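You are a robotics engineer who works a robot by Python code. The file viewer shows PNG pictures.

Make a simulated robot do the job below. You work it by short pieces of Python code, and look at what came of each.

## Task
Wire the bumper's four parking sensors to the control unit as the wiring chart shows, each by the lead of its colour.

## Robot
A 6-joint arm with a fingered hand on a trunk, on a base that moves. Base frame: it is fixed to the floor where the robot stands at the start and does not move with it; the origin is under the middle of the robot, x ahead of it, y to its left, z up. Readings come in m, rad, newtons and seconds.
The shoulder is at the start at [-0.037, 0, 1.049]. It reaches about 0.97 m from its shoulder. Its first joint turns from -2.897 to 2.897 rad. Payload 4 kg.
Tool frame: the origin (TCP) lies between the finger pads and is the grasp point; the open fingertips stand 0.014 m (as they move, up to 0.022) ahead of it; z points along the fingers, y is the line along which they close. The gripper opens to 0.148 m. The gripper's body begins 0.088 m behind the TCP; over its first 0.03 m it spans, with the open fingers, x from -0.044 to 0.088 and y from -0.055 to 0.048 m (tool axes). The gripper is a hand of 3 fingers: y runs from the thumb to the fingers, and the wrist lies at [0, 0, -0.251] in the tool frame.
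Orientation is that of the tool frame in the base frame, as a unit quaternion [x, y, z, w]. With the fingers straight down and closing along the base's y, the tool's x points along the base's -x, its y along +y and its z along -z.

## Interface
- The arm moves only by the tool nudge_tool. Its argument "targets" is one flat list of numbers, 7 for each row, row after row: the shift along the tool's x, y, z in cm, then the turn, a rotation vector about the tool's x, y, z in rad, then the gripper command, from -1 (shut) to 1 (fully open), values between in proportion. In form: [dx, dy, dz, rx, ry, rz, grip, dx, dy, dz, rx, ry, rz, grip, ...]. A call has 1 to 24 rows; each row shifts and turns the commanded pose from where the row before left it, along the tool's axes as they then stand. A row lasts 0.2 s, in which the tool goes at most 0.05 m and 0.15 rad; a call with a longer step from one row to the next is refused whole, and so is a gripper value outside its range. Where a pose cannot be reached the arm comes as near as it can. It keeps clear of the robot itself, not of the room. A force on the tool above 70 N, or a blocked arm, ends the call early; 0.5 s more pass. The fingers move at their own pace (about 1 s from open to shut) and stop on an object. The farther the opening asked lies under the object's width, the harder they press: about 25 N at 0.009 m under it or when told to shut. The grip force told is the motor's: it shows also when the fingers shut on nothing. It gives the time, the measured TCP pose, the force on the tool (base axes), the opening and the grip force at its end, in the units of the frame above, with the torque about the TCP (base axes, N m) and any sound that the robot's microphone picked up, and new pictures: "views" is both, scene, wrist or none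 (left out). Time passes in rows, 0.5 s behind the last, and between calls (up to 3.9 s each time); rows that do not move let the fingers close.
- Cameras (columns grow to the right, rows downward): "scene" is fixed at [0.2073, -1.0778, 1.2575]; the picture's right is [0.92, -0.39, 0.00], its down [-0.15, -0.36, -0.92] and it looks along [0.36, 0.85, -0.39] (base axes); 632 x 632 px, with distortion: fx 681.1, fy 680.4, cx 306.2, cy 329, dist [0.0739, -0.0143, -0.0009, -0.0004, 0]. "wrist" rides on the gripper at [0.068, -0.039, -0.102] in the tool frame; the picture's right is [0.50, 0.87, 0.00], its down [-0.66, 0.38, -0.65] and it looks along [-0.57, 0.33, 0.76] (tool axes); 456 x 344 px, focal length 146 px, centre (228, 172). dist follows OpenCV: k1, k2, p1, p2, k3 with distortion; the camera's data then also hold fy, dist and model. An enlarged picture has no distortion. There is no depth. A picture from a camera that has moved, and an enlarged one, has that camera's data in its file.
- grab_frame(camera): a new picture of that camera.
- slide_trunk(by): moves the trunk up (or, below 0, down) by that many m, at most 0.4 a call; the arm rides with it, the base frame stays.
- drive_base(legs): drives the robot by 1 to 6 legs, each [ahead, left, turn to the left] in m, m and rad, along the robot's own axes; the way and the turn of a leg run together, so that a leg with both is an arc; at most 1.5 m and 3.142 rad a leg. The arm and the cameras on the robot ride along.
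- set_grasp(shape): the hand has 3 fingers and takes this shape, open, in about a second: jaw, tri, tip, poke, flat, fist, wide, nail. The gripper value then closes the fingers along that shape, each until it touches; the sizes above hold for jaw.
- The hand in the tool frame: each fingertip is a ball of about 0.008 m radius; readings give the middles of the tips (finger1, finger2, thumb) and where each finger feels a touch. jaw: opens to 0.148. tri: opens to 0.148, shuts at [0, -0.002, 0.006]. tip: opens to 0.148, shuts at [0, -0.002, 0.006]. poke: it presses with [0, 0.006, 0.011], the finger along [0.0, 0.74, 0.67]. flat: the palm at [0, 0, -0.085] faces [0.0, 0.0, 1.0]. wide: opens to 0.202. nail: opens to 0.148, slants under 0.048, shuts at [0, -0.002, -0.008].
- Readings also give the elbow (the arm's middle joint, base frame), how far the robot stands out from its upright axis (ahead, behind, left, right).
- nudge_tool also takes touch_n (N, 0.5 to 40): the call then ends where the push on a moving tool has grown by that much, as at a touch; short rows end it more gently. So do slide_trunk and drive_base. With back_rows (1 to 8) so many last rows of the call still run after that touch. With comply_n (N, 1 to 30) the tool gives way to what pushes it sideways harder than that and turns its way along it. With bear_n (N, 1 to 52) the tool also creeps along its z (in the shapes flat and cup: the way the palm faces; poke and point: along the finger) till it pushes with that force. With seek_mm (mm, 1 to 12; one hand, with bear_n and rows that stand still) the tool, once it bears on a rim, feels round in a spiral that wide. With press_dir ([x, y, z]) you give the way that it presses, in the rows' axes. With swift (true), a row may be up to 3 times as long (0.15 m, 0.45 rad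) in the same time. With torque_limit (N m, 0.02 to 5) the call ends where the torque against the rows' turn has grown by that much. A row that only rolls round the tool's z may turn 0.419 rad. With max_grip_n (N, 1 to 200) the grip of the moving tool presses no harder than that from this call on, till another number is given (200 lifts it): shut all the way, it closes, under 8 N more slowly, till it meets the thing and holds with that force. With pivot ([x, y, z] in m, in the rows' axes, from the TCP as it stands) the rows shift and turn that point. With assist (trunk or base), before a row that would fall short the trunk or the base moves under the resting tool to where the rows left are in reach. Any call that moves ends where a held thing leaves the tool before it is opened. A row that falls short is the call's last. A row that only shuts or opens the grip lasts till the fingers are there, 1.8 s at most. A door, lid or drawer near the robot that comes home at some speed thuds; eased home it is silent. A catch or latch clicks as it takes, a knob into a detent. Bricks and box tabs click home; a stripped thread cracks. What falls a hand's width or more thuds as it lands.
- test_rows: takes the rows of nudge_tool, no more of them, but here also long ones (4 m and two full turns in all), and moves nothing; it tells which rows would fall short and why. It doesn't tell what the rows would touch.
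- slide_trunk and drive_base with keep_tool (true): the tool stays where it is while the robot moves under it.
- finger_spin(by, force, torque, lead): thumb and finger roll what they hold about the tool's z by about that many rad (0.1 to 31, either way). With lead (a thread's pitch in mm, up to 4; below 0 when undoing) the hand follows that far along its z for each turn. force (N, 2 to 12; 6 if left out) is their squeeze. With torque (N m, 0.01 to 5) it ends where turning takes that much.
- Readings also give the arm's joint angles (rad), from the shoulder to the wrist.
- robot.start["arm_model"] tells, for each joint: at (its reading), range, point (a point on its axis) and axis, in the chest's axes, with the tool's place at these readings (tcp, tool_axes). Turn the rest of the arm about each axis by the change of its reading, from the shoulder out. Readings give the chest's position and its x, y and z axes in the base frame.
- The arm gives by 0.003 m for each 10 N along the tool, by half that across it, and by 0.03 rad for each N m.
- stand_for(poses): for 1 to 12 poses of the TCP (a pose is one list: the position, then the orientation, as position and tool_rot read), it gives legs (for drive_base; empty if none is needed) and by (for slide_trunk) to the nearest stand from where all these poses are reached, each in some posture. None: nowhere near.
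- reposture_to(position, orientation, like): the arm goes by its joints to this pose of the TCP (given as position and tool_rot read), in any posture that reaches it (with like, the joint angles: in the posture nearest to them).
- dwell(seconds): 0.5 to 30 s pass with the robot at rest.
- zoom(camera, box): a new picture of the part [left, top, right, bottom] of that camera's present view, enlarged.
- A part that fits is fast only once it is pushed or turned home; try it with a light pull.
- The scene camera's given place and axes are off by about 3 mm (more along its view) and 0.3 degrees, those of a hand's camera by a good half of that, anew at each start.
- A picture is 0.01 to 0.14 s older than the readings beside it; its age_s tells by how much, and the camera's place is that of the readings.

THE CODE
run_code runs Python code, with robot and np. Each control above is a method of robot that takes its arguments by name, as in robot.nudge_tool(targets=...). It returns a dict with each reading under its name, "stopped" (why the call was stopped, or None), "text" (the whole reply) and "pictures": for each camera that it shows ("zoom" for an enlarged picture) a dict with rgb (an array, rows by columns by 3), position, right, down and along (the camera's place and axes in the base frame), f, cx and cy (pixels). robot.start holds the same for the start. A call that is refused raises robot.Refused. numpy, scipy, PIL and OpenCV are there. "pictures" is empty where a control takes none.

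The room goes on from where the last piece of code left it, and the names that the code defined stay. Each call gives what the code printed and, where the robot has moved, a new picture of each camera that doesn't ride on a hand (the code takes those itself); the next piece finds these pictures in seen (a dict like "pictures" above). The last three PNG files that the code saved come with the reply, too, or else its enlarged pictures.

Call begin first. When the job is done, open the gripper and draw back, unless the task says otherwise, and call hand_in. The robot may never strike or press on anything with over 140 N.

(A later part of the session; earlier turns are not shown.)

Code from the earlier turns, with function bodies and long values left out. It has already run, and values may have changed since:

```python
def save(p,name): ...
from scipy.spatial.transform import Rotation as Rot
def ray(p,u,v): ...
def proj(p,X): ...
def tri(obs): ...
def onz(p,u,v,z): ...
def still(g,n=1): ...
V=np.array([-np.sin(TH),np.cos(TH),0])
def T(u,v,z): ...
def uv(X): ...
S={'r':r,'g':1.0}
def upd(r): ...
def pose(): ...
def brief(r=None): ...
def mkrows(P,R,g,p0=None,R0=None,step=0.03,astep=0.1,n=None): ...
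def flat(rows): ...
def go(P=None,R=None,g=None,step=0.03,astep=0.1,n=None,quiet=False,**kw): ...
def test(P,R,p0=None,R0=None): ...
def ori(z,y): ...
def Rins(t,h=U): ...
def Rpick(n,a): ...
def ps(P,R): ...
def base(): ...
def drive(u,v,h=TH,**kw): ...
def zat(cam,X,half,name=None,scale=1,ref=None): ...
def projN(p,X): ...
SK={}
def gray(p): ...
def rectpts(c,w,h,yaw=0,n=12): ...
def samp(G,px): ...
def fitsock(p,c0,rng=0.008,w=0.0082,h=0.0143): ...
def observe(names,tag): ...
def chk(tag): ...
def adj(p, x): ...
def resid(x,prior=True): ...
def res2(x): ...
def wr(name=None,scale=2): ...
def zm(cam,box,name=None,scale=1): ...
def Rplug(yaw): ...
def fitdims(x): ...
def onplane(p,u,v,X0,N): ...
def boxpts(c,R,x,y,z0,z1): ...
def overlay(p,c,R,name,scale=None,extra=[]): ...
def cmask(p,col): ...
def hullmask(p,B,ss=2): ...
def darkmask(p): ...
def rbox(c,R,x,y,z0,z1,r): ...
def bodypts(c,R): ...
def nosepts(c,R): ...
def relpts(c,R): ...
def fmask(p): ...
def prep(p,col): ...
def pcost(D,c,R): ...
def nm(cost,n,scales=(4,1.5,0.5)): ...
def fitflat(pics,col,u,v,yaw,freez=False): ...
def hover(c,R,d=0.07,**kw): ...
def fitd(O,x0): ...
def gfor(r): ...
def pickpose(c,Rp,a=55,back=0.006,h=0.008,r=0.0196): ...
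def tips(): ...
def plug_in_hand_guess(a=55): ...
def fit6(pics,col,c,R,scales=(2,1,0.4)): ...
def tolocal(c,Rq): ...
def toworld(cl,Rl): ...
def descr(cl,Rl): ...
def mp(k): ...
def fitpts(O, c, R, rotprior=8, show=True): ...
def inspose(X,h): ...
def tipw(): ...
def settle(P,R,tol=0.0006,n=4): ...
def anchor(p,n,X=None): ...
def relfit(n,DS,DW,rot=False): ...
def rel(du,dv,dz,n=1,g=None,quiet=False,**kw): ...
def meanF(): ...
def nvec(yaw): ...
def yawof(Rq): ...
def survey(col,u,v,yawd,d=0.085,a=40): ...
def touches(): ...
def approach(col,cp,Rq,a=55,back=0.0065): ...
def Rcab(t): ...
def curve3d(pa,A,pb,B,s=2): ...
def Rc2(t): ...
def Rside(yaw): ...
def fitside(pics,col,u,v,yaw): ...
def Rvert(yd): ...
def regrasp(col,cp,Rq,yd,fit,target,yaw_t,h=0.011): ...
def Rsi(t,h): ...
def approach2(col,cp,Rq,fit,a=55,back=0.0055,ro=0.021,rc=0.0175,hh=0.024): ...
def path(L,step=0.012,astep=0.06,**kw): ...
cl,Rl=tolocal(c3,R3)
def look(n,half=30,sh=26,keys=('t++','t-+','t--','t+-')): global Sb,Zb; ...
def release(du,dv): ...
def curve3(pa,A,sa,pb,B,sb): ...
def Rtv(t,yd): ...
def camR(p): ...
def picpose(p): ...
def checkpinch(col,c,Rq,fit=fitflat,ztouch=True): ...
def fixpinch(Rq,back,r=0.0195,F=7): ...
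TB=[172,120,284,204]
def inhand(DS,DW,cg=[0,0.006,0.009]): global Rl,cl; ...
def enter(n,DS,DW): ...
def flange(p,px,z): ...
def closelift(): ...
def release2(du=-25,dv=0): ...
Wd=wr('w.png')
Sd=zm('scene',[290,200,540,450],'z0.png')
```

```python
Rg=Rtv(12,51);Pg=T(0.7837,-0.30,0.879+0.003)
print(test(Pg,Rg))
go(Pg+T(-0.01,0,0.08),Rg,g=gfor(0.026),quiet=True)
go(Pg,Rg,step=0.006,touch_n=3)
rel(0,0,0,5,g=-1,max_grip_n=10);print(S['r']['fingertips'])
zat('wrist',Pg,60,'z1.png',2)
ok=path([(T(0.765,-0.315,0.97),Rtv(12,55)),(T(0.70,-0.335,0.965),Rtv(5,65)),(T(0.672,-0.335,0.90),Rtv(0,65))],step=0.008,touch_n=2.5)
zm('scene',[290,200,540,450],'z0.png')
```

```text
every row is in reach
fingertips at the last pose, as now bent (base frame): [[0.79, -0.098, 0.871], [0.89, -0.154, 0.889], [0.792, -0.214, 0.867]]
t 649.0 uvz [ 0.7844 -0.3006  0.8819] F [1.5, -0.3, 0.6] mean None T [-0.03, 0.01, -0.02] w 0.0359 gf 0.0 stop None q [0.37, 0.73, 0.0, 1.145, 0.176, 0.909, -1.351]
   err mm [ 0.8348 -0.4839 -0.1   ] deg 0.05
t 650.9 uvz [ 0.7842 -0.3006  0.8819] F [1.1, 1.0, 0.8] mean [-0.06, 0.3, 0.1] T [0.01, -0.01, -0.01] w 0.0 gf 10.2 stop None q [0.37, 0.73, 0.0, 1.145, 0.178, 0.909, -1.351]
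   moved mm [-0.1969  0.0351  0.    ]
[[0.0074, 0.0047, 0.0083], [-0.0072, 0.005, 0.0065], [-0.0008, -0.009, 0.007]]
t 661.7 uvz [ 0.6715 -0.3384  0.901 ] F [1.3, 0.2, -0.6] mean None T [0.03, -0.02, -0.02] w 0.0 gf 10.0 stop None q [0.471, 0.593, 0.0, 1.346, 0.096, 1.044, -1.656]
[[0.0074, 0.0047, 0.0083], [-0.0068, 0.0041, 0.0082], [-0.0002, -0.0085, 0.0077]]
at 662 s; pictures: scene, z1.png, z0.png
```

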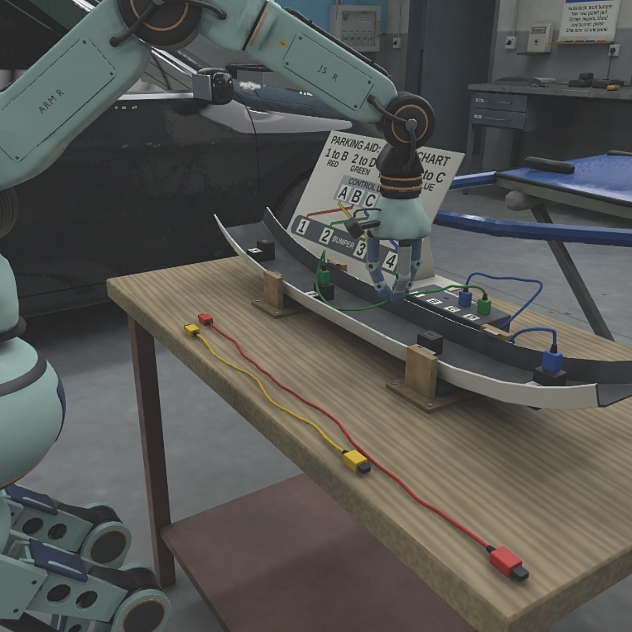

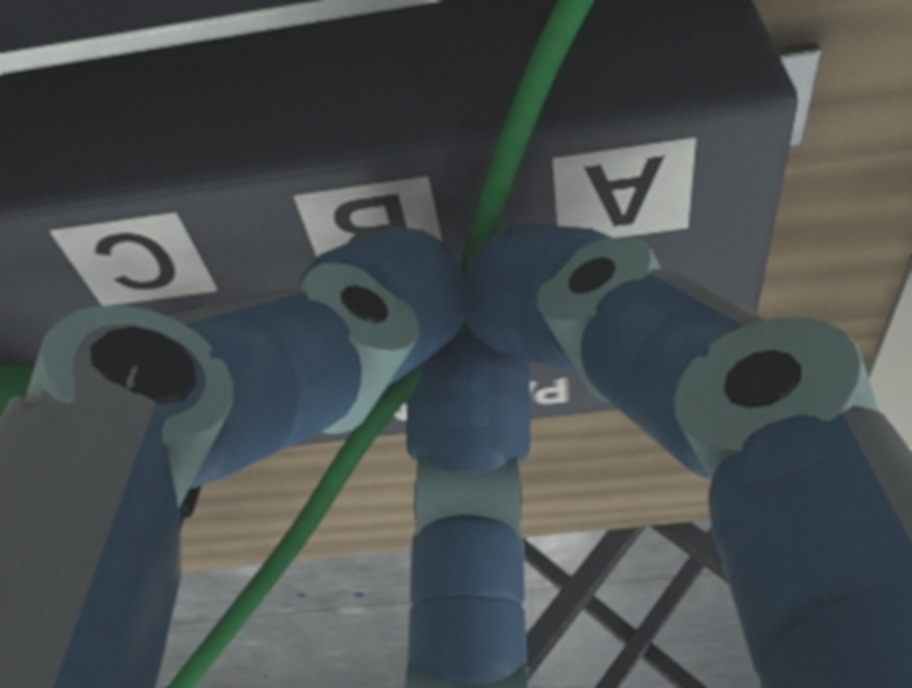

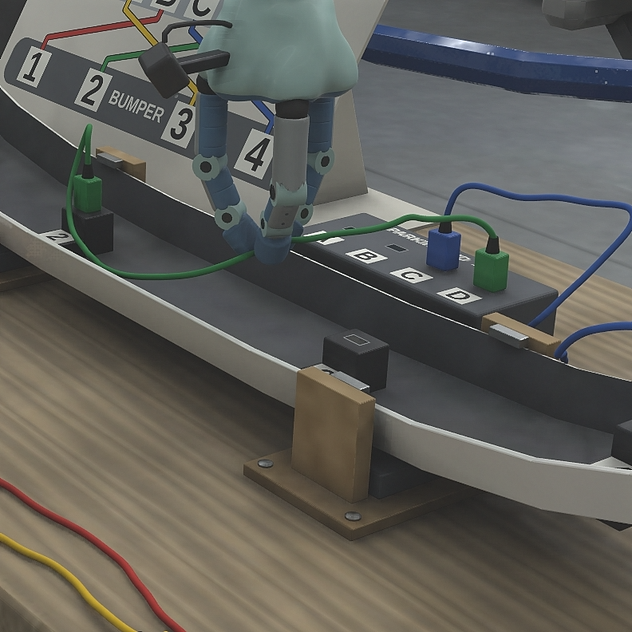

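```python
ok=path([(T(0.674,-0.345,0.858),Rtv(0,65))],step=0.006,touch_n=2.5)
rel(0,0,0,3,g=gfor(0.024),quiet=True)
rel(0,0,90,8,touch_n=4,quiet=True)
go(T(0.68,-0.28,1.03),Rins(12),g=0.6,quiet=True)
wr('w0.png');zm('scene',[290,200,540,450],'z0.png')
go(T(0.46,-0.10,0.93),Rins(0),g=0.2,quiet=True);brief()
Wd=wr('w1.png')
Zq=zat('wrist',T(0.476,-0.068,0.806),40);cr,Rr_=fitflat([Zq],'red',0.476,-0.068,np.radians(90))
Zq=zat('wrist',T(0.434,-0.1,0.806),40);cy,Ry=fitflat([Zq],'yellow',0.434,-0.1,np.radians(90))
```

```text
t 663.9 uvz [ 0.6753 -0.3437  0.8575] F [1.6, 0.4, 0.1] mean None T [-0.02, -0.02, 0.03] w 0.0 gf 10.3 stop None q [0.473, 0.663, 0.0, 1.349, 0.101, 0.969, -1.665]
[[0.0074, 0.0047, 0.0083], [-0.0068, 0.0041, 0.0082], [-0.0002, -0.0085, 0.0077]]
t 674.6 uvz [ 0.4602 -0.1025  0.9303] F [0.2, -0.1, -0.3] mean None T [0.02, 0.01, -0.07] w 0.0887 gf 0.0 stop None q [0.091, -0.086, 0.0, 2.328, 0.023, 0.719, -0.11]
red [ 0.4769 -0.0685  0.8057] yaw 87.0 cost -1.783
yellow [ 0.436  -0.1007  0.8057] yaw 90.3 cost -1.611
at 675 s; pictures: scene, w0.png, z0.png, w1.png
```

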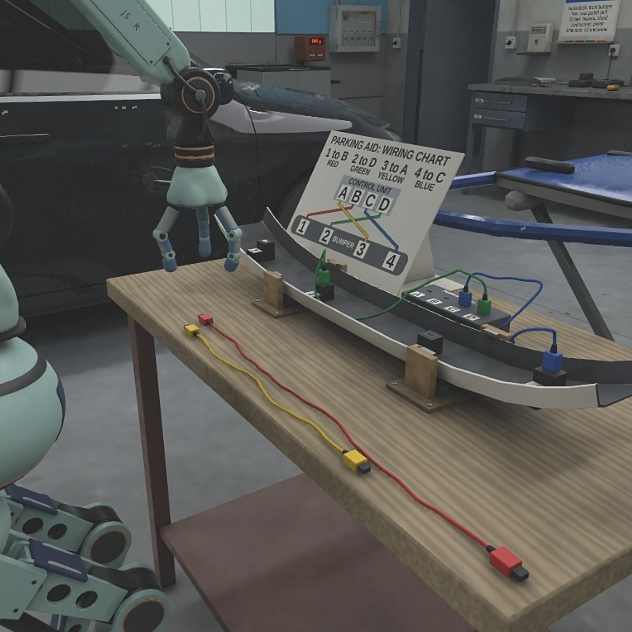

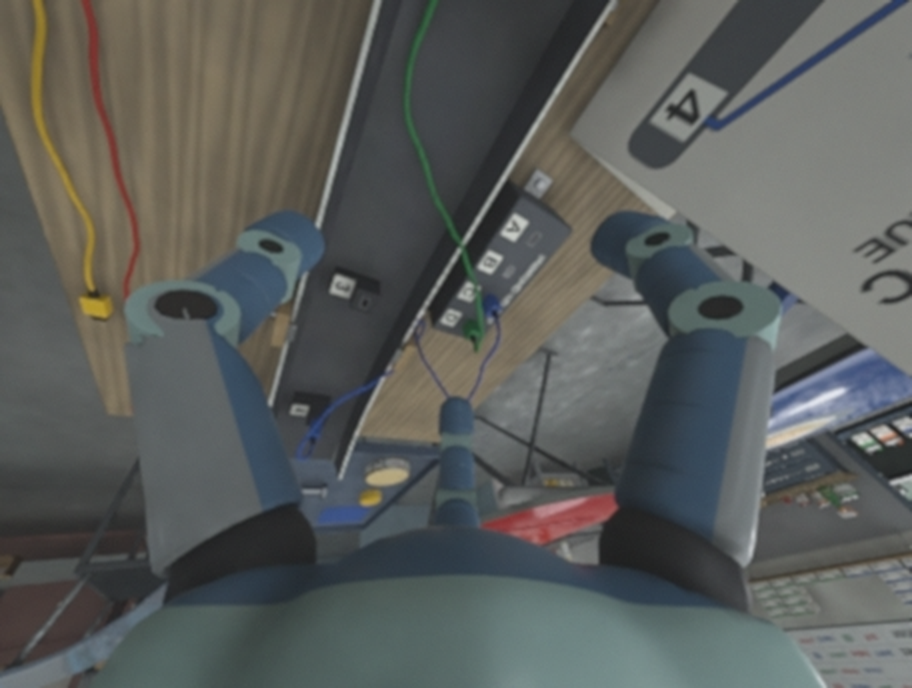

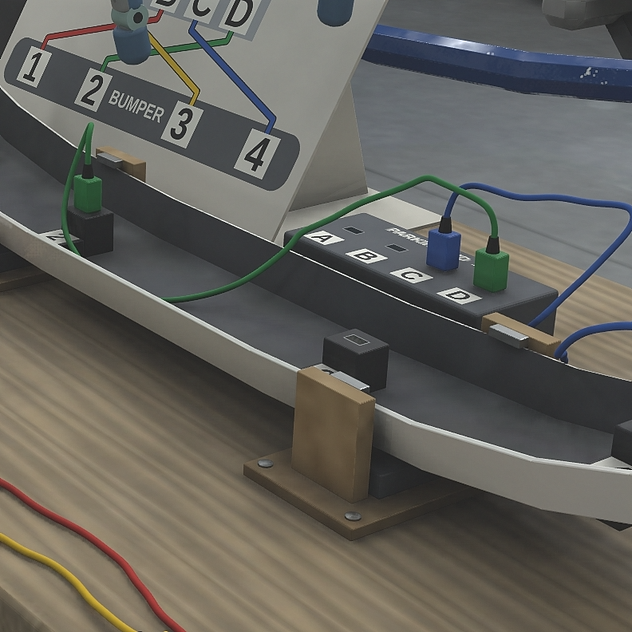

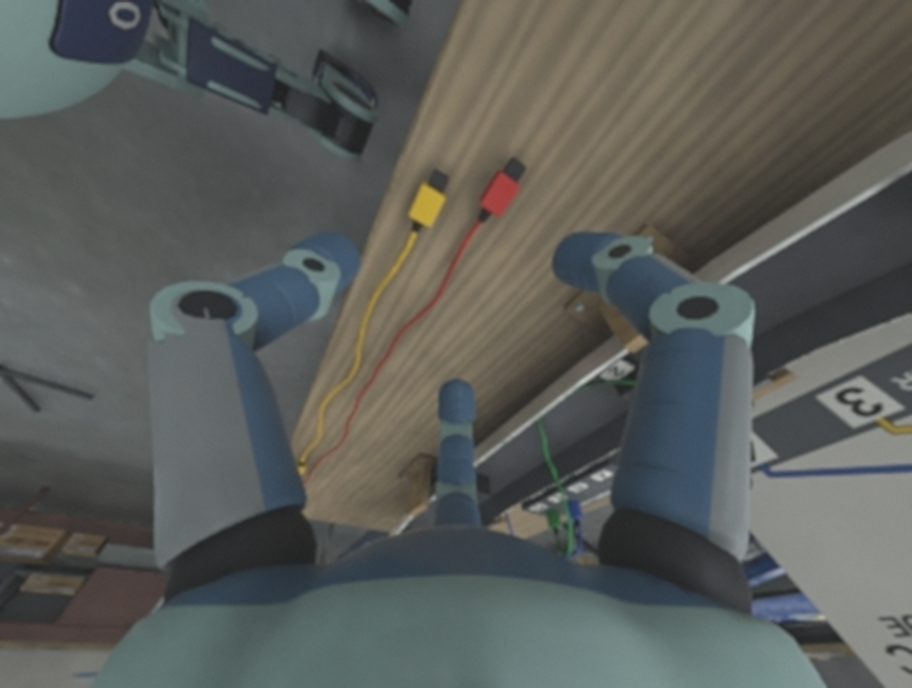

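```python
go(T(0.50,-0.10,0.98),Rins(0),quiet=True)
drive(0.12,-0.10)
go(cr+[0,0,0.10],Rvert(-3),g=gfor(0.025),quiet=True)
cp,Rq=regrasp('red',cr,Rr_,np.degrees(yawof(Rr_))-90,fitflat,(0.497,0.03),86,h=0.0095)
zm('scene',[130,230,630,630],'z0.png')
```

```text
t 676.9 uvz [ 0.4502 -0.1266  0.9817] F [0.4, -1.4, 0.0] mean None T [-0.01, 0.01, 0.03] w 0.0887 gf 0.0 stop None q [0.079, -0.079, 0.0, 2.136, 0.019, 0.904, -0.093]
base [ 0.116  -0.1017] 9.797578296737077
red [ 0.4755 -0.0685  0.8057] yaw 88.2 cost -1.592
t 683.9 uvz [ 0.4751 -0.0696  0.8163] F [-1.0, -0.4, 0.8] mean [-0.06, -0.17, 0.28] T [-0.04, -0.03, -0.01] w 0.0213 gf 5.9 stop None q [-0.082, 0.307, 0.0, 2.199, -0.037, 0.452, 0.164]
   > touch: [[0.0112, 0.0042, 0.0075], [-0.0104, 0.0058, 0.0058], [0.0009, -0.0121, 0.0065]]
   moved mm [-0.1794  0.1335  0.1   ]
[[0.0128, 0.0086, 0.0044], [-0.0128, 0.0103, 0.0052], [0.0006, -0.0178, 0.0064]]
red [ 0.4726 -0.0662  0.8057] yaw 100.8 cost -1.366
red [0.4954 0.0296 0.8057] yaw 85.2 cost -1.582
at 693 s; pictures: scene, z2.png, z1.png, z0.png
```

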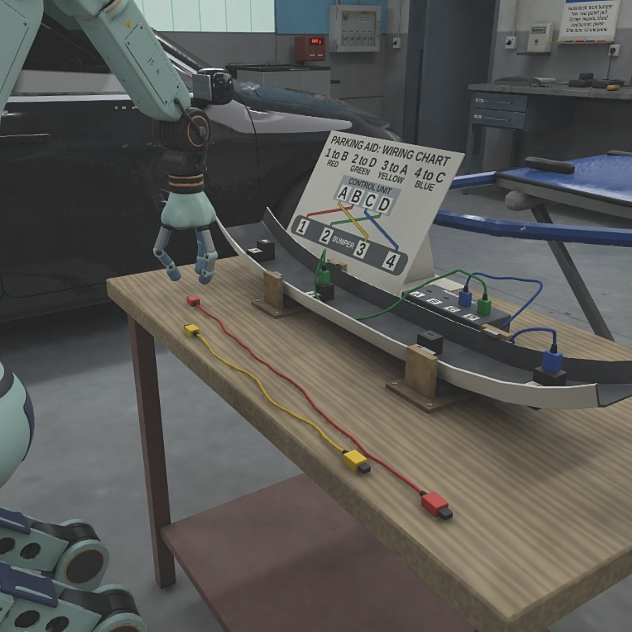

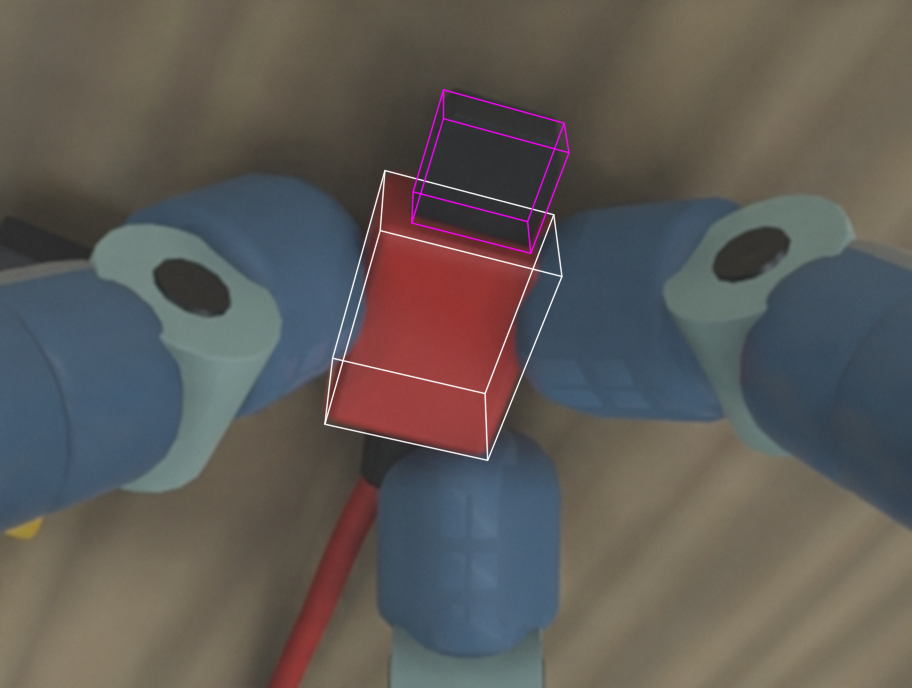

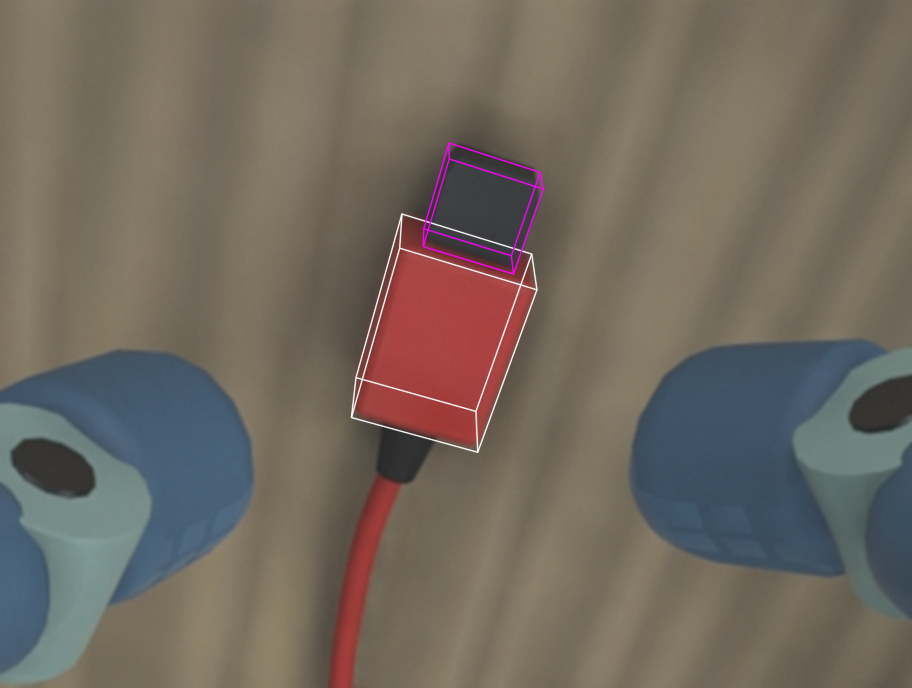

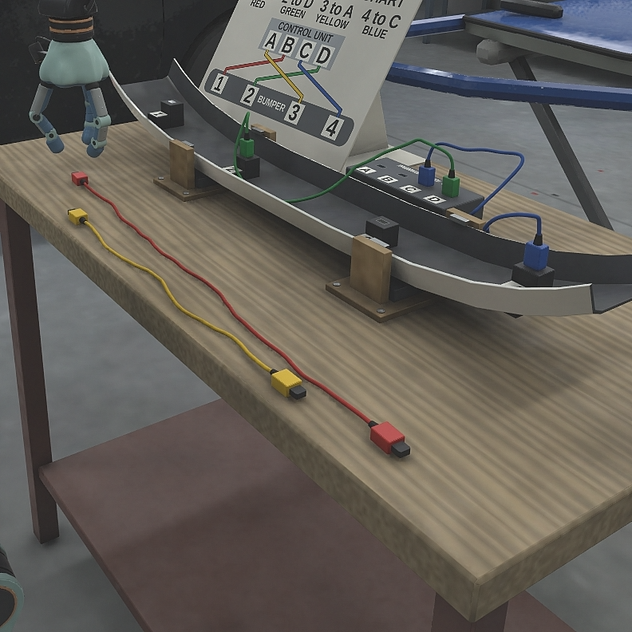

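```python
def pick(col,cp,Rq,back=0.006):
    n=Rq.apply([0,0,1])
    go(cp+[0,0,0.13]-0.02*n,Rpick(n,25),quiet=True)
    c2,R2=approach2(col,cp,Rq,fitflat,ro=0.0225,rc=0.021,hh=0.018,back=0.005)
    for i in range(3):
        if i: rel(0,0,2,1,g=gfor(0.023),quiet=True)
        fixpinch(R2,back+(0.0012 if i==0 else 0.0002),r=0.0205)
        c2,R2=checkpinch(col,c2,R2)
        if abs(S['l'][2]+back)<0.0011 and abs(S['l'][0])<0.0015: closelift();return True
    return False
print(pick('red',cp,Rq))
```

```text
red [0.4965 0.0297 0.8057] yaw 85.2 cost -1.232
t 704.3 uvz [0.4945 0.0238 0.8211] F [-0.2, 0.0, 3.1] mean None T [-0.02, -0.03, -0.03] w 0.0302 gf 0.0 stop stopped in row 13: the force on the tool changed by as much as was asked; the commanded pose now lies on the row's line, as far along as the tool got q [0.194, 0.585, 0.0, 2.142, 1.316, 1.035, 0.267]
   > touch: [[0.0233, 0.018, 0.0112], [-0.0236, 0.0178, 0.0104], -]
   > stopped in row 13: the force on the tool changed by as much as was asked; the commanded pose now lies on the row's line, as far along as the tool got
   err mm [-0.8987 -2.1079  6.3574] deg 0.4
[array([0.5148, 0.0207, 0.809 ]), array([0.4742, 0.0241, 0.8082]), array([0.496 , 0.0421, 0.8363])]
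dz -1.1
red [0.4957 0.0309 0.8057] yaw 85.3 cost -1.365
pinch mid in plug frame mm (x, down, nose) [-0.9249 -2.2    -8.3156] yaw err 0.5
t 709.3 uvz [0.4967 0.025  0.8196] F [-0.7, 1.4, 6.3] mean None T [0.05, 0.02, 0.05] w 0.0241 gf 0.1 stop stopped in row 12: the force on the tool changed by as much as was asked; the commanded pose now lies on the row's line, as far along as the tool got q [0.188, 0.59, 0.0, 2.135, 1.319, 1.035, 0.269]
   > touch: [[0.02, 0.0171, 0.0109], [-0.0196, 0.0158, 0.0108], -]
   > stopped in row 12: the force on the tool changed by as much as was asked; the commanded pose now lies on the row's line, as far along as the tool got
   moved mm [-0.8402 -0.1551 -3.7   ]
[[0.0168, 0.0095, 0.0062], [-0.0167, 0.0097, 0.006], [-0.0005, -0.0205, 0.006]]
dz -1.1
red [0.4954 0.0305 0.8057] yaw 87.0 cost -1.261
pinch mid in plug frame mm (x, down, nose) [ 0.1109 -2.2    -5.5695] yaw err 2.1
t 712.1 uvz [0.4966 0.0243 0.8192] F [-0.3, 0.1, 1.0] mean [-0.14, -0.14, 1.44] T [0.01, 0.03, 0.0] w 0.0097 gf 12.2 stop None q [0.188, 0.593, 0.0, 2.135, 1.321, 1.031, 0.265]
   > touch: [[0.0098, 0.0066, 0.0047], [-0.0081, 0.006, 0.0052], [-0.0014, 0.0008, 0.0064]]
   moved mm [-0.1228 -0.6892 -0.4   ]
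[[0.015, 0.006, 0.0057], [-0.0134, 0.0055, 0.0046], [0.001, -0.0044, 0.0028]]
t 713.5 uvz [0.4969 0.0242 0.8372] F [-0.7, 0.5, -0.2] mean None T [0.02, 0.02, 0.0] w 0.0093 gf 12.0 stop None q [0.19, 0.541, 0.0, 2.145, 1.297, 1.044, 0.312]
   > touch: [[0.01, 0.0067, 0.0044], [-0.0076, 0.0059, 0.0045], [-0.0002, 0.0007, 0.0079]]
   moved mm [ 0.3938 -0.0701 18.    ]
[[0.0153, 0.0077, 0.0049], [-0.0134, 0.0055, 0.0046], [-0.0003, -0.0036, 0.0043]]
[[0.0153, 0.0077, 0.0049], [-0.0134, 0.0055, 0.0046], [-0.0003, -0.0036, 0.0043]] touch: [[0.0096, 0.0069, 0.0045], [-0.0083, 0.0062, 0.0052], [0.0001, 0.0023, 0.0074]] 0.0088
True
at 717 s; pictures: scene, z0.png, z1.png, z2.png
```

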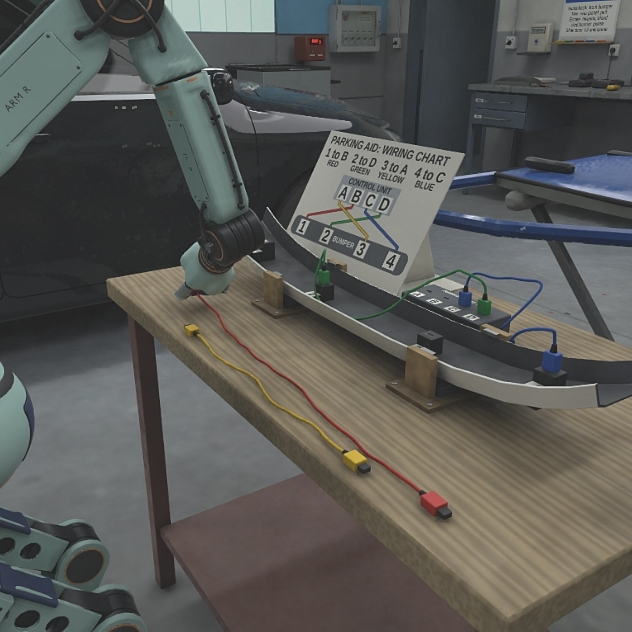

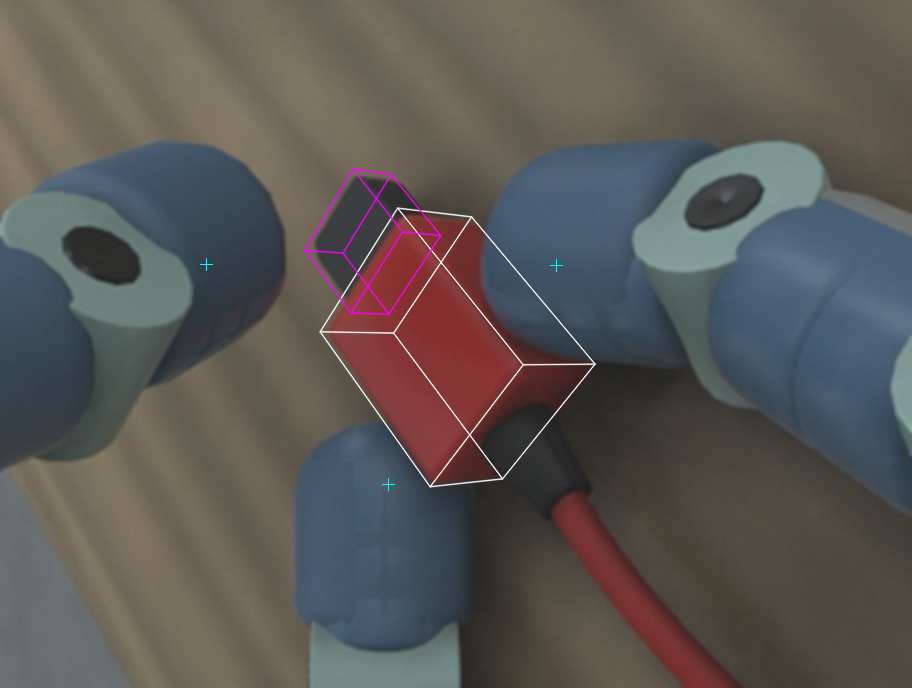

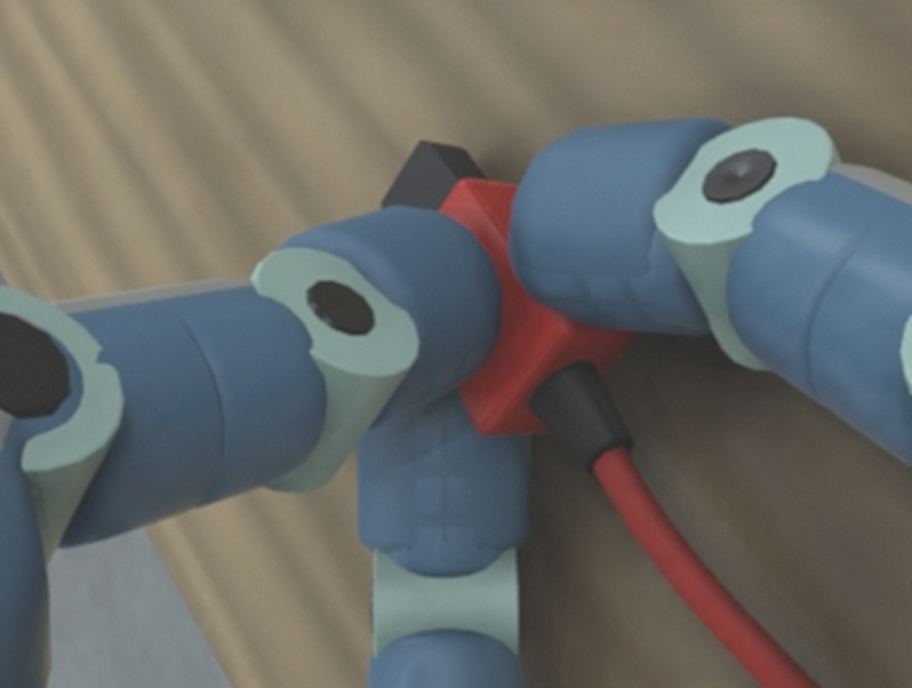

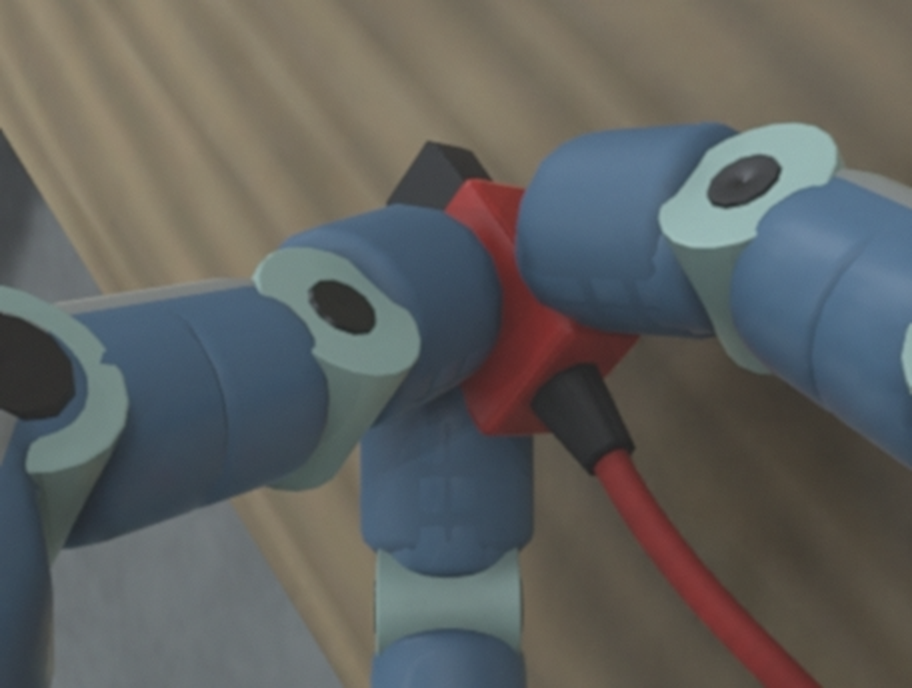

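```python
ok=path([(T(0.51,0.08,0.93),Rpick(V,45)),(T(0.52,0.16,1.0),Rot.from_rotvec([0,0,-0.9])*Rins(10)),(SK['1']+T(-0.012,0,0.09),Rins(29))])
wr('w.png');Zb=zm('wrist',TB,'z0.png',2);Sb=zat('scene',pose()[0]-[0,0,0.01],21,'z1.png')
```

```text
t 726.9 uvz [0.6672 0.0766 0.9748] F [-0.4, -0.3, -0.1] mean None T [0.0, 0.02, -0.04] w 0.0096 gf 12.0 stop None q [-0.391, 0.279, 0.0, 1.758, -0.51, 0.511, 0.75]
   > touch: [[0.0102, 0.0067, 0.0051], [-0.008, 0.0056, 0.0044], [0.0, 0.0004, 0.0072]]
[[0.0153, 0.0077, 0.0049], [-0.0134, 0.0055, 0.0046], [-0.0003, -0.0036, 0.0043]]
at 727 s; pictures: scene, w.png, z0.png, z1.png
```

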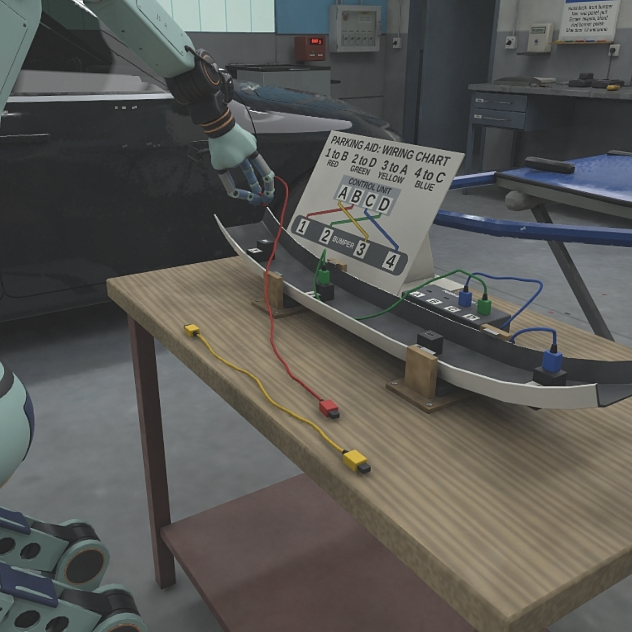

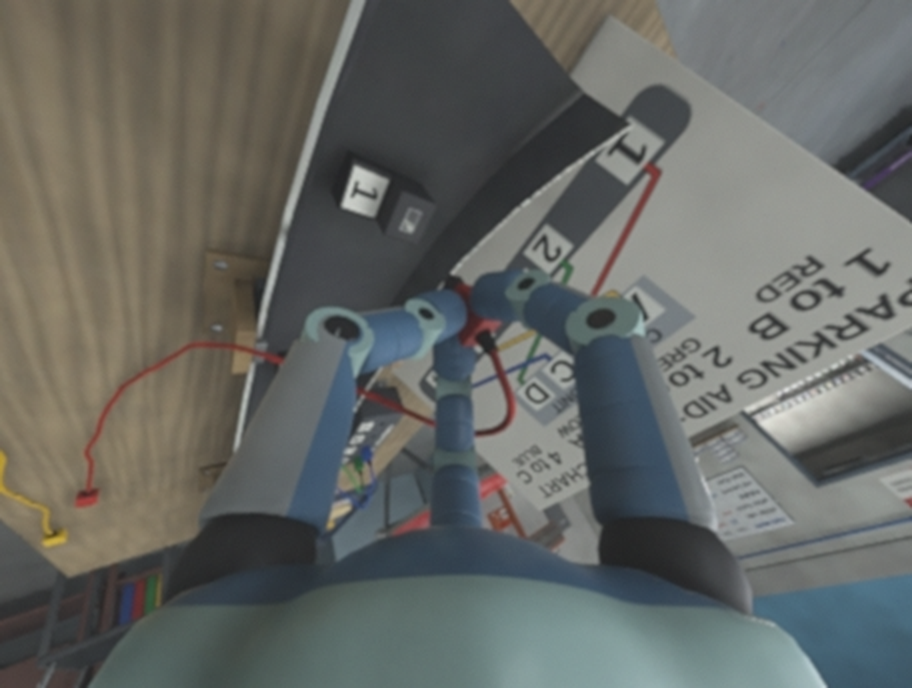

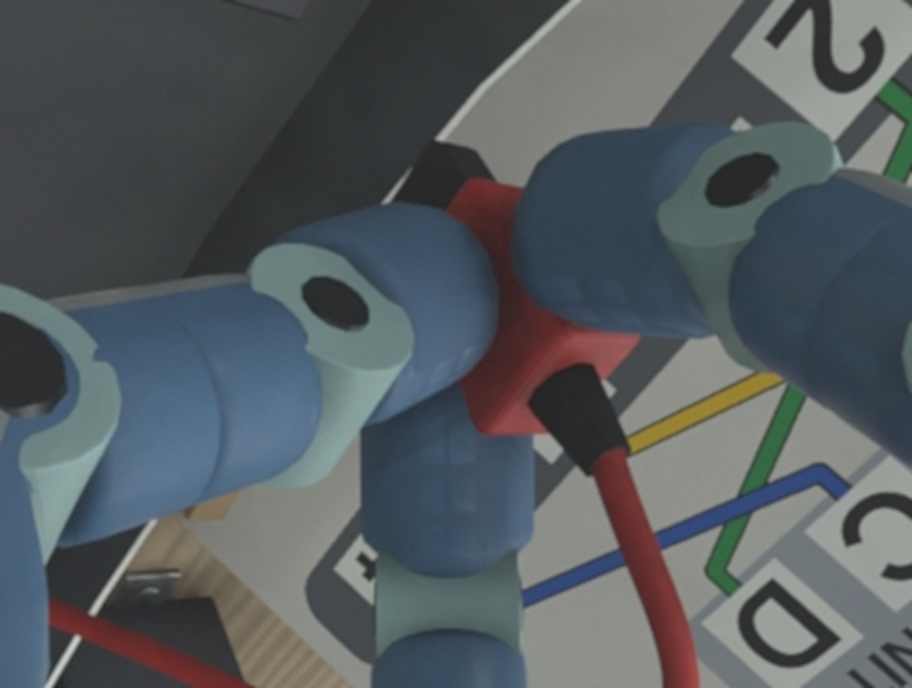

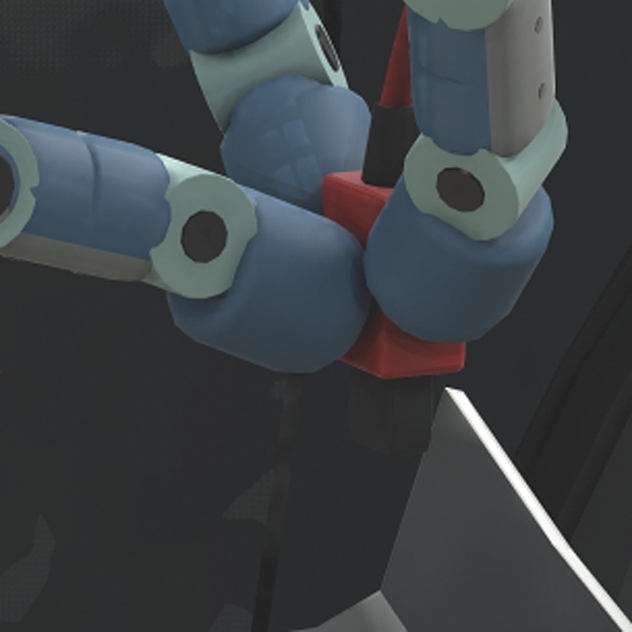

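```python
inhand({'f--':(387,378),'f-+':(464,370),'b+-':(324,176),'relend':(398,106),'relbase':(394,183),'t--':(392,454)},
 {'t+-':(434,141),'t++':(474,149),'f+-':(470,179),'b--':(484,434),'b++':(640,339),'b+-':(570,326),'relend':(608,459)})
go(*inspose(SK['1'],0.025),step=0.008,astep=0.04,quiet=True,touch_n=4)
go(*inspose(SK['1'],0.007),step=0.004,touch_n=3)
look('1',sh=21)
```

```text
res mm [ 0.2  0.  -0.1 -0.   0.1 -0.  -0.4 -0.1  0.1 -0.2  0.   0.3  0.  -0.  -0.5 -0.1  0.5 -0.  -0.1  0.1  0.1 -0.4  0.1  0.4 -0.1  0. ] scene off [-1.4238  0.9145 -1.1491]
local c [0.0014 0.0089 0.0117] nose [ 0.0243 -0.5029  0.864 ] angle from z 30.2 x [ 0.9997  0.0136 -0.0202] tip [ 0.002  -0.0027  0.0315]
nose world [-0.0226  0.0188 -0.9996] x [-0.0015  0.9998  0.0188]
local c [0.0004 0.0074 0.0116] nose [ 0.0205 -0.5055  0.8626] angle from z 30.4 x [ 0.9998  0.015  -0.015 ] tip [ 0.0009 -0.0042  0.0314]
t 730.3 uvz [0.6692 0.0756 0.9197] F [0.4, 0.6, -0.4] mean None T [0.03, -0.02, -0.04] w 0.0102 gf 11.8 stop None q [-0.393, 0.361, 0.0, 1.82, -0.754, 0.393, 1.011]
   > touch: [[0.0098, 0.0072, 0.0045], [-0.0081, 0.0059, 0.0051], [0.0006, 0.0009, 0.0072]]
   err mm [ 1.0068 -0.1454 -0.6185] deg 0.24
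tip-socket mm (by readings) [ 0.9576 -0.2522  6.3787]
wrist socket seen off [ 1.6107 -0.68    0.    ] 14.6 at px [392. 244.] {'t++': (471, 248), 't-+': (414, 331), 't--': (365, 323), 't+-': (422, 237)}
scene socket seen off [ 0.003  -3.5046  0.    ] -6.8 at px [335. 407.] {'t++': (328, 342), 't-+': (365, 360), 't--': (327, 366), 't+-': (291, 348)}
at 730 s; pictures: scene, z0.png, z1.png
```

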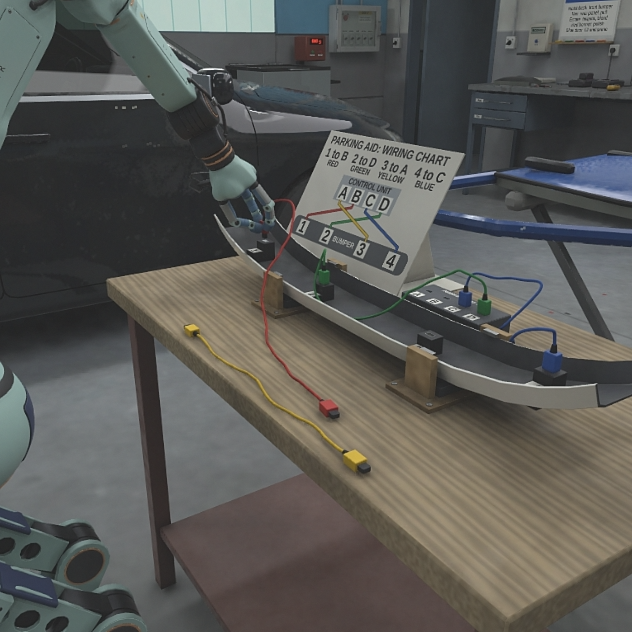

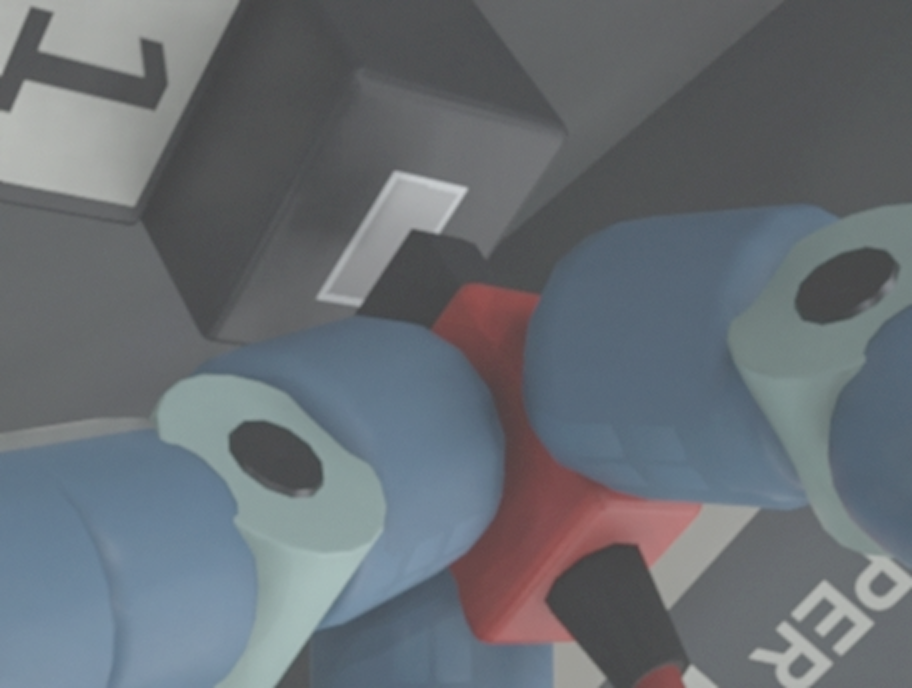

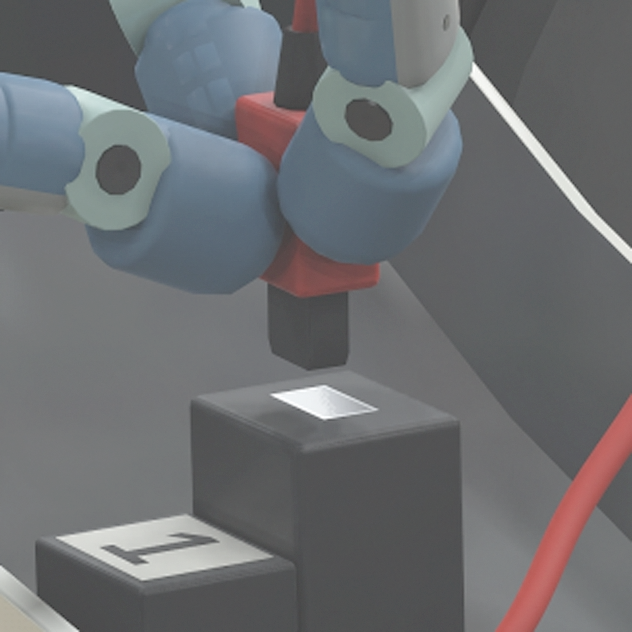

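```python
print(pose(), cl, Rl)
look('1',sh=21)
```

```text
(array([0.6456, 0.1918, 0.9197]), Rotation.from_matrix(array([[-0.1705,  0.8488,  0.5005],
                            [ 0.9852,  0.1557,  0.0716],
                            [-0.0172,  0.5053, -0.8628]]))) [0.0004 0.0074 0.0116] Rotation.from_matrix(array([[ 0.9998, -0.0053,  0.0205],
                            [ 0.015 ,  0.8627, -0.5055],
                            [-0.015 ,  0.5057,  0.8626]]))
tip-socket mm (by readings) [ 0.9576 -0.2522  6.3787]
wrist socket seen off [ 1.6172 -0.684   0.    ] 15.0 at px [392. 244.] {'t++': (471, 248), 't-+': (414, 331), 't--': (365, 323), 't+-': (422, 237)}
scene socket seen off [ 0.0143 -3.5132  0.    ] -6.8 at px [335. 407.] {'t++': (328, 342), 't-+': (365, 360), 't--': (327, 366), 't+-': (291, 348)}
at 730 s; pictures: z0.png, z1.png
```

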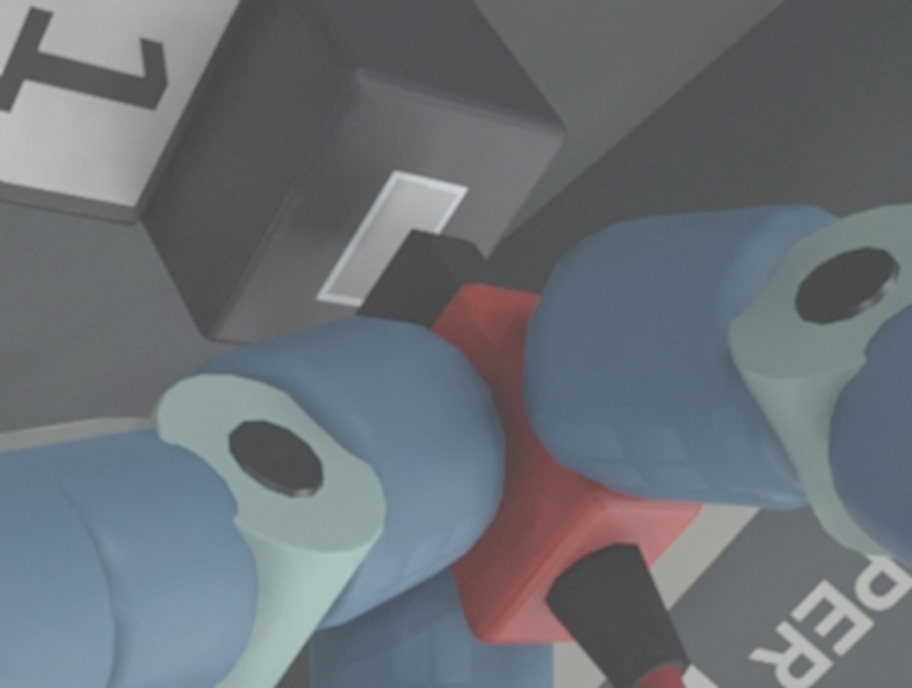

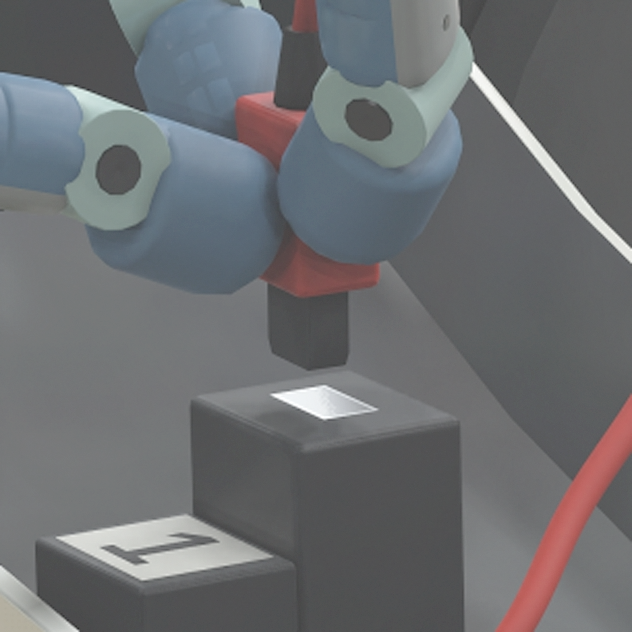

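```python
MAN={}
def anchor(p,n,X=None):
    if X is None and p is Sb and MAN.get('scene') is not None: X=onz(p,*MAN['scene'],SK[n][2])
    if X is None and p is Zb and MAN.get('wrist') is not None: X=onz(p,MAN['wrist'][0]/2,MAN['wrist'][1]/2,SK[n][2])
    if X is None: X,s=fitsock(p,SK[n],rng=0.006,w=0.0079,h=0.0138)
    q=dict(p);q['position']=np.array(p['position'])+(SK[n]-X);return q
MAN['scene']=(324.5,402)
DS={'t--':(310,369),'t+-':(272,354),'t-+':(345,363),'f--':(303,297),'f-+':(378,286)}
DW={'t+-':(414,230),'t++':(470,241),'f+-':(466,283)}
d,RR=relfit('1',DS,DW)
d2,RR2=relfit('1',DS,DW,rot=True)
```

```text
res [-0.1  0.2  0.1 -0.1  0.3  0.2  0.  -0.1 -0.2 -0.2  0.  -0.  -0.6 -0.   0.3 -0. ]
tip rel socket mm [-1.6261  0.7998  6.0668] nose [-0.0003  0.0033 -1.    ] x [0.0103 0.9999 0.0033]
res [-0.   0.2 -0.  -0.2  0.3  0.1  0.1  0.1 -0.2 -0.2  0.1 -0.  -0.4 -0.1  0.1  0.1]
tip rel socket mm [-1.5711  0.9607  6.1247] nose [ 0.0158  0.0169 -0.9997] x [-0.0059  0.9998  0.0168]
at 730 s; pictures: none, as the robot has not moved
```

```python
rel(1.6,-0.85,-1.5,2,quiet=True)
look('1',sh=21)
```

```text
tip-socket mm (by readings) [ 0.3965 -1.1864  4.5494]
wrist socket seen off [ 1.8463 -1.9141  0.    ] 12.5 at px [398. 253.] {'t++': (465, 239), 't-+': (407, 324), 't--': (357, 316), 't+-': (414, 228)}
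scene socket seen off [ 0.0188 -3.5349  0.    ] -3.6 at px [335. 392.] {'t++': (328, 343), 't-+': (365, 360), 't--': (327, 366), 't+-': (291, 349)}
at 731 s; pictures: scene, z0.png, z1.png
```

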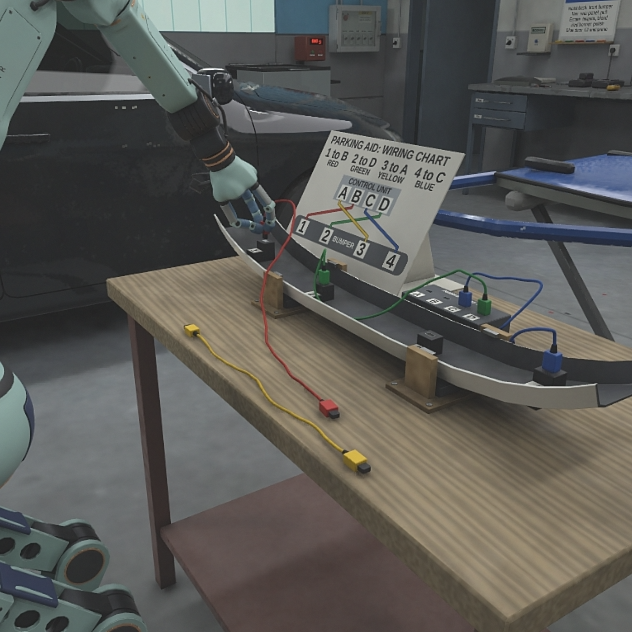

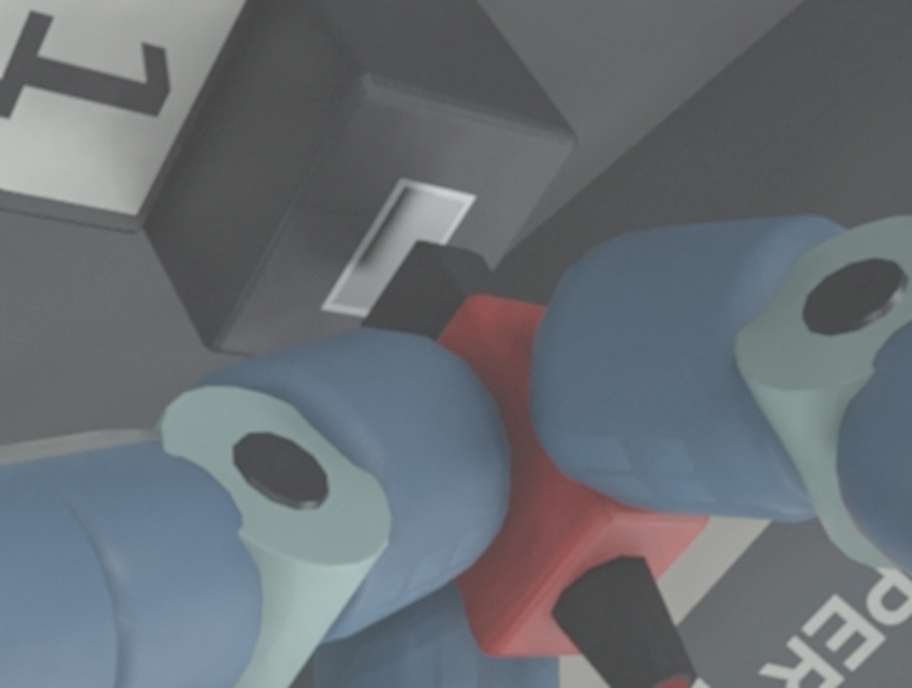

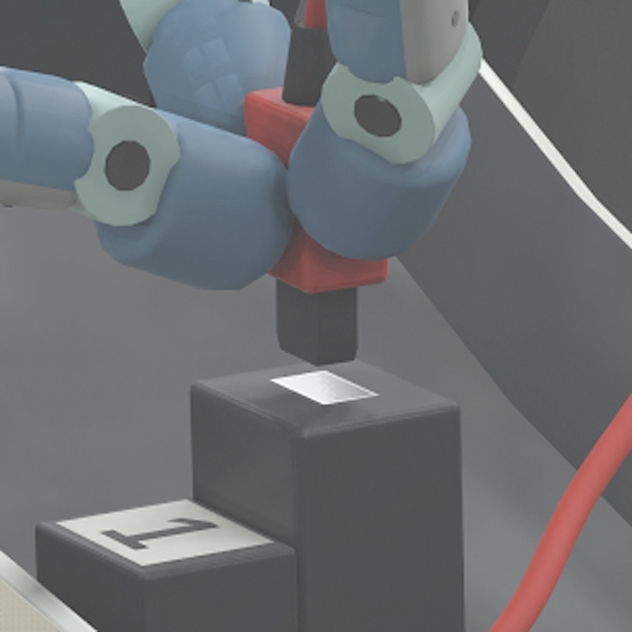

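```python
MAN['scene']=(325,387)
DS={'t--':(318,365),'t+-':(280,351),'t-+':(354,359),'f--':(311,292),'f-+':(386,282)}
DW={'t+-':(418,241),'t++':(478,253),'f+-':(473,294)}
enter('1',DS,DW);MAN.clear()
```

```text
res [-0.   0.   0.2 -0.5  0.2  0.   0.2 -0.1 -0.  -0.3 -0.2 -0.2 -1.1 -0.3 -0.1 -0.1]
tip rel socket mm [-0.9054 -0.0999  4.8498] nose [-0.0028  0.0063 -1.    ] x [0.0095 0.9999 0.0063]
t 734.8 uvz [0.669  0.074  0.9091] F [-0.8, -0.4, 0.9] mean None T [0.01, -0.02, -0.01] w 0.0085 gf 11.7 stop stopped in row 12: the force on the tool changed by as much as was asked; the commanded pose now lies on the row's line, as far along as the tool got q [-0.387, 0.379, 0.0, 1.822, -0.78, 0.375, 1.035]
   > touch: [[0.0106, 0.0075, 0.0057], [-0.0077, 0.0063, 0.006], [-0.0001, 0.0008, 0.0072]]
   > stopped in row 12: the force on the tool changed by as much as was asked; the commanded pose now lies on the row's line, as far along as the tool got
   moved mm [-2.704   0.7864 -8.9   ]
tip-socket mm (by readings) [ 0.5974 -1.8199 -4.2545]
wrist socket seen off [-0.0149 -1.4955  0.    ] 3.6 at px [405. 277.] {'t++': (442, 210), 't-+': (385, 294), 't--': (336, 286), 't+-': (392, 199)}
scene socket seen off [ 0.1166 -0.3243  0.    ] 9.0 at px [310. 349.] {'t++': (318, 366), 't-+': (348, 380), 't--': (317, 385), 't+-': (288, 371)}
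at 735 s; pictures: scene, z0.png, z1.png
```

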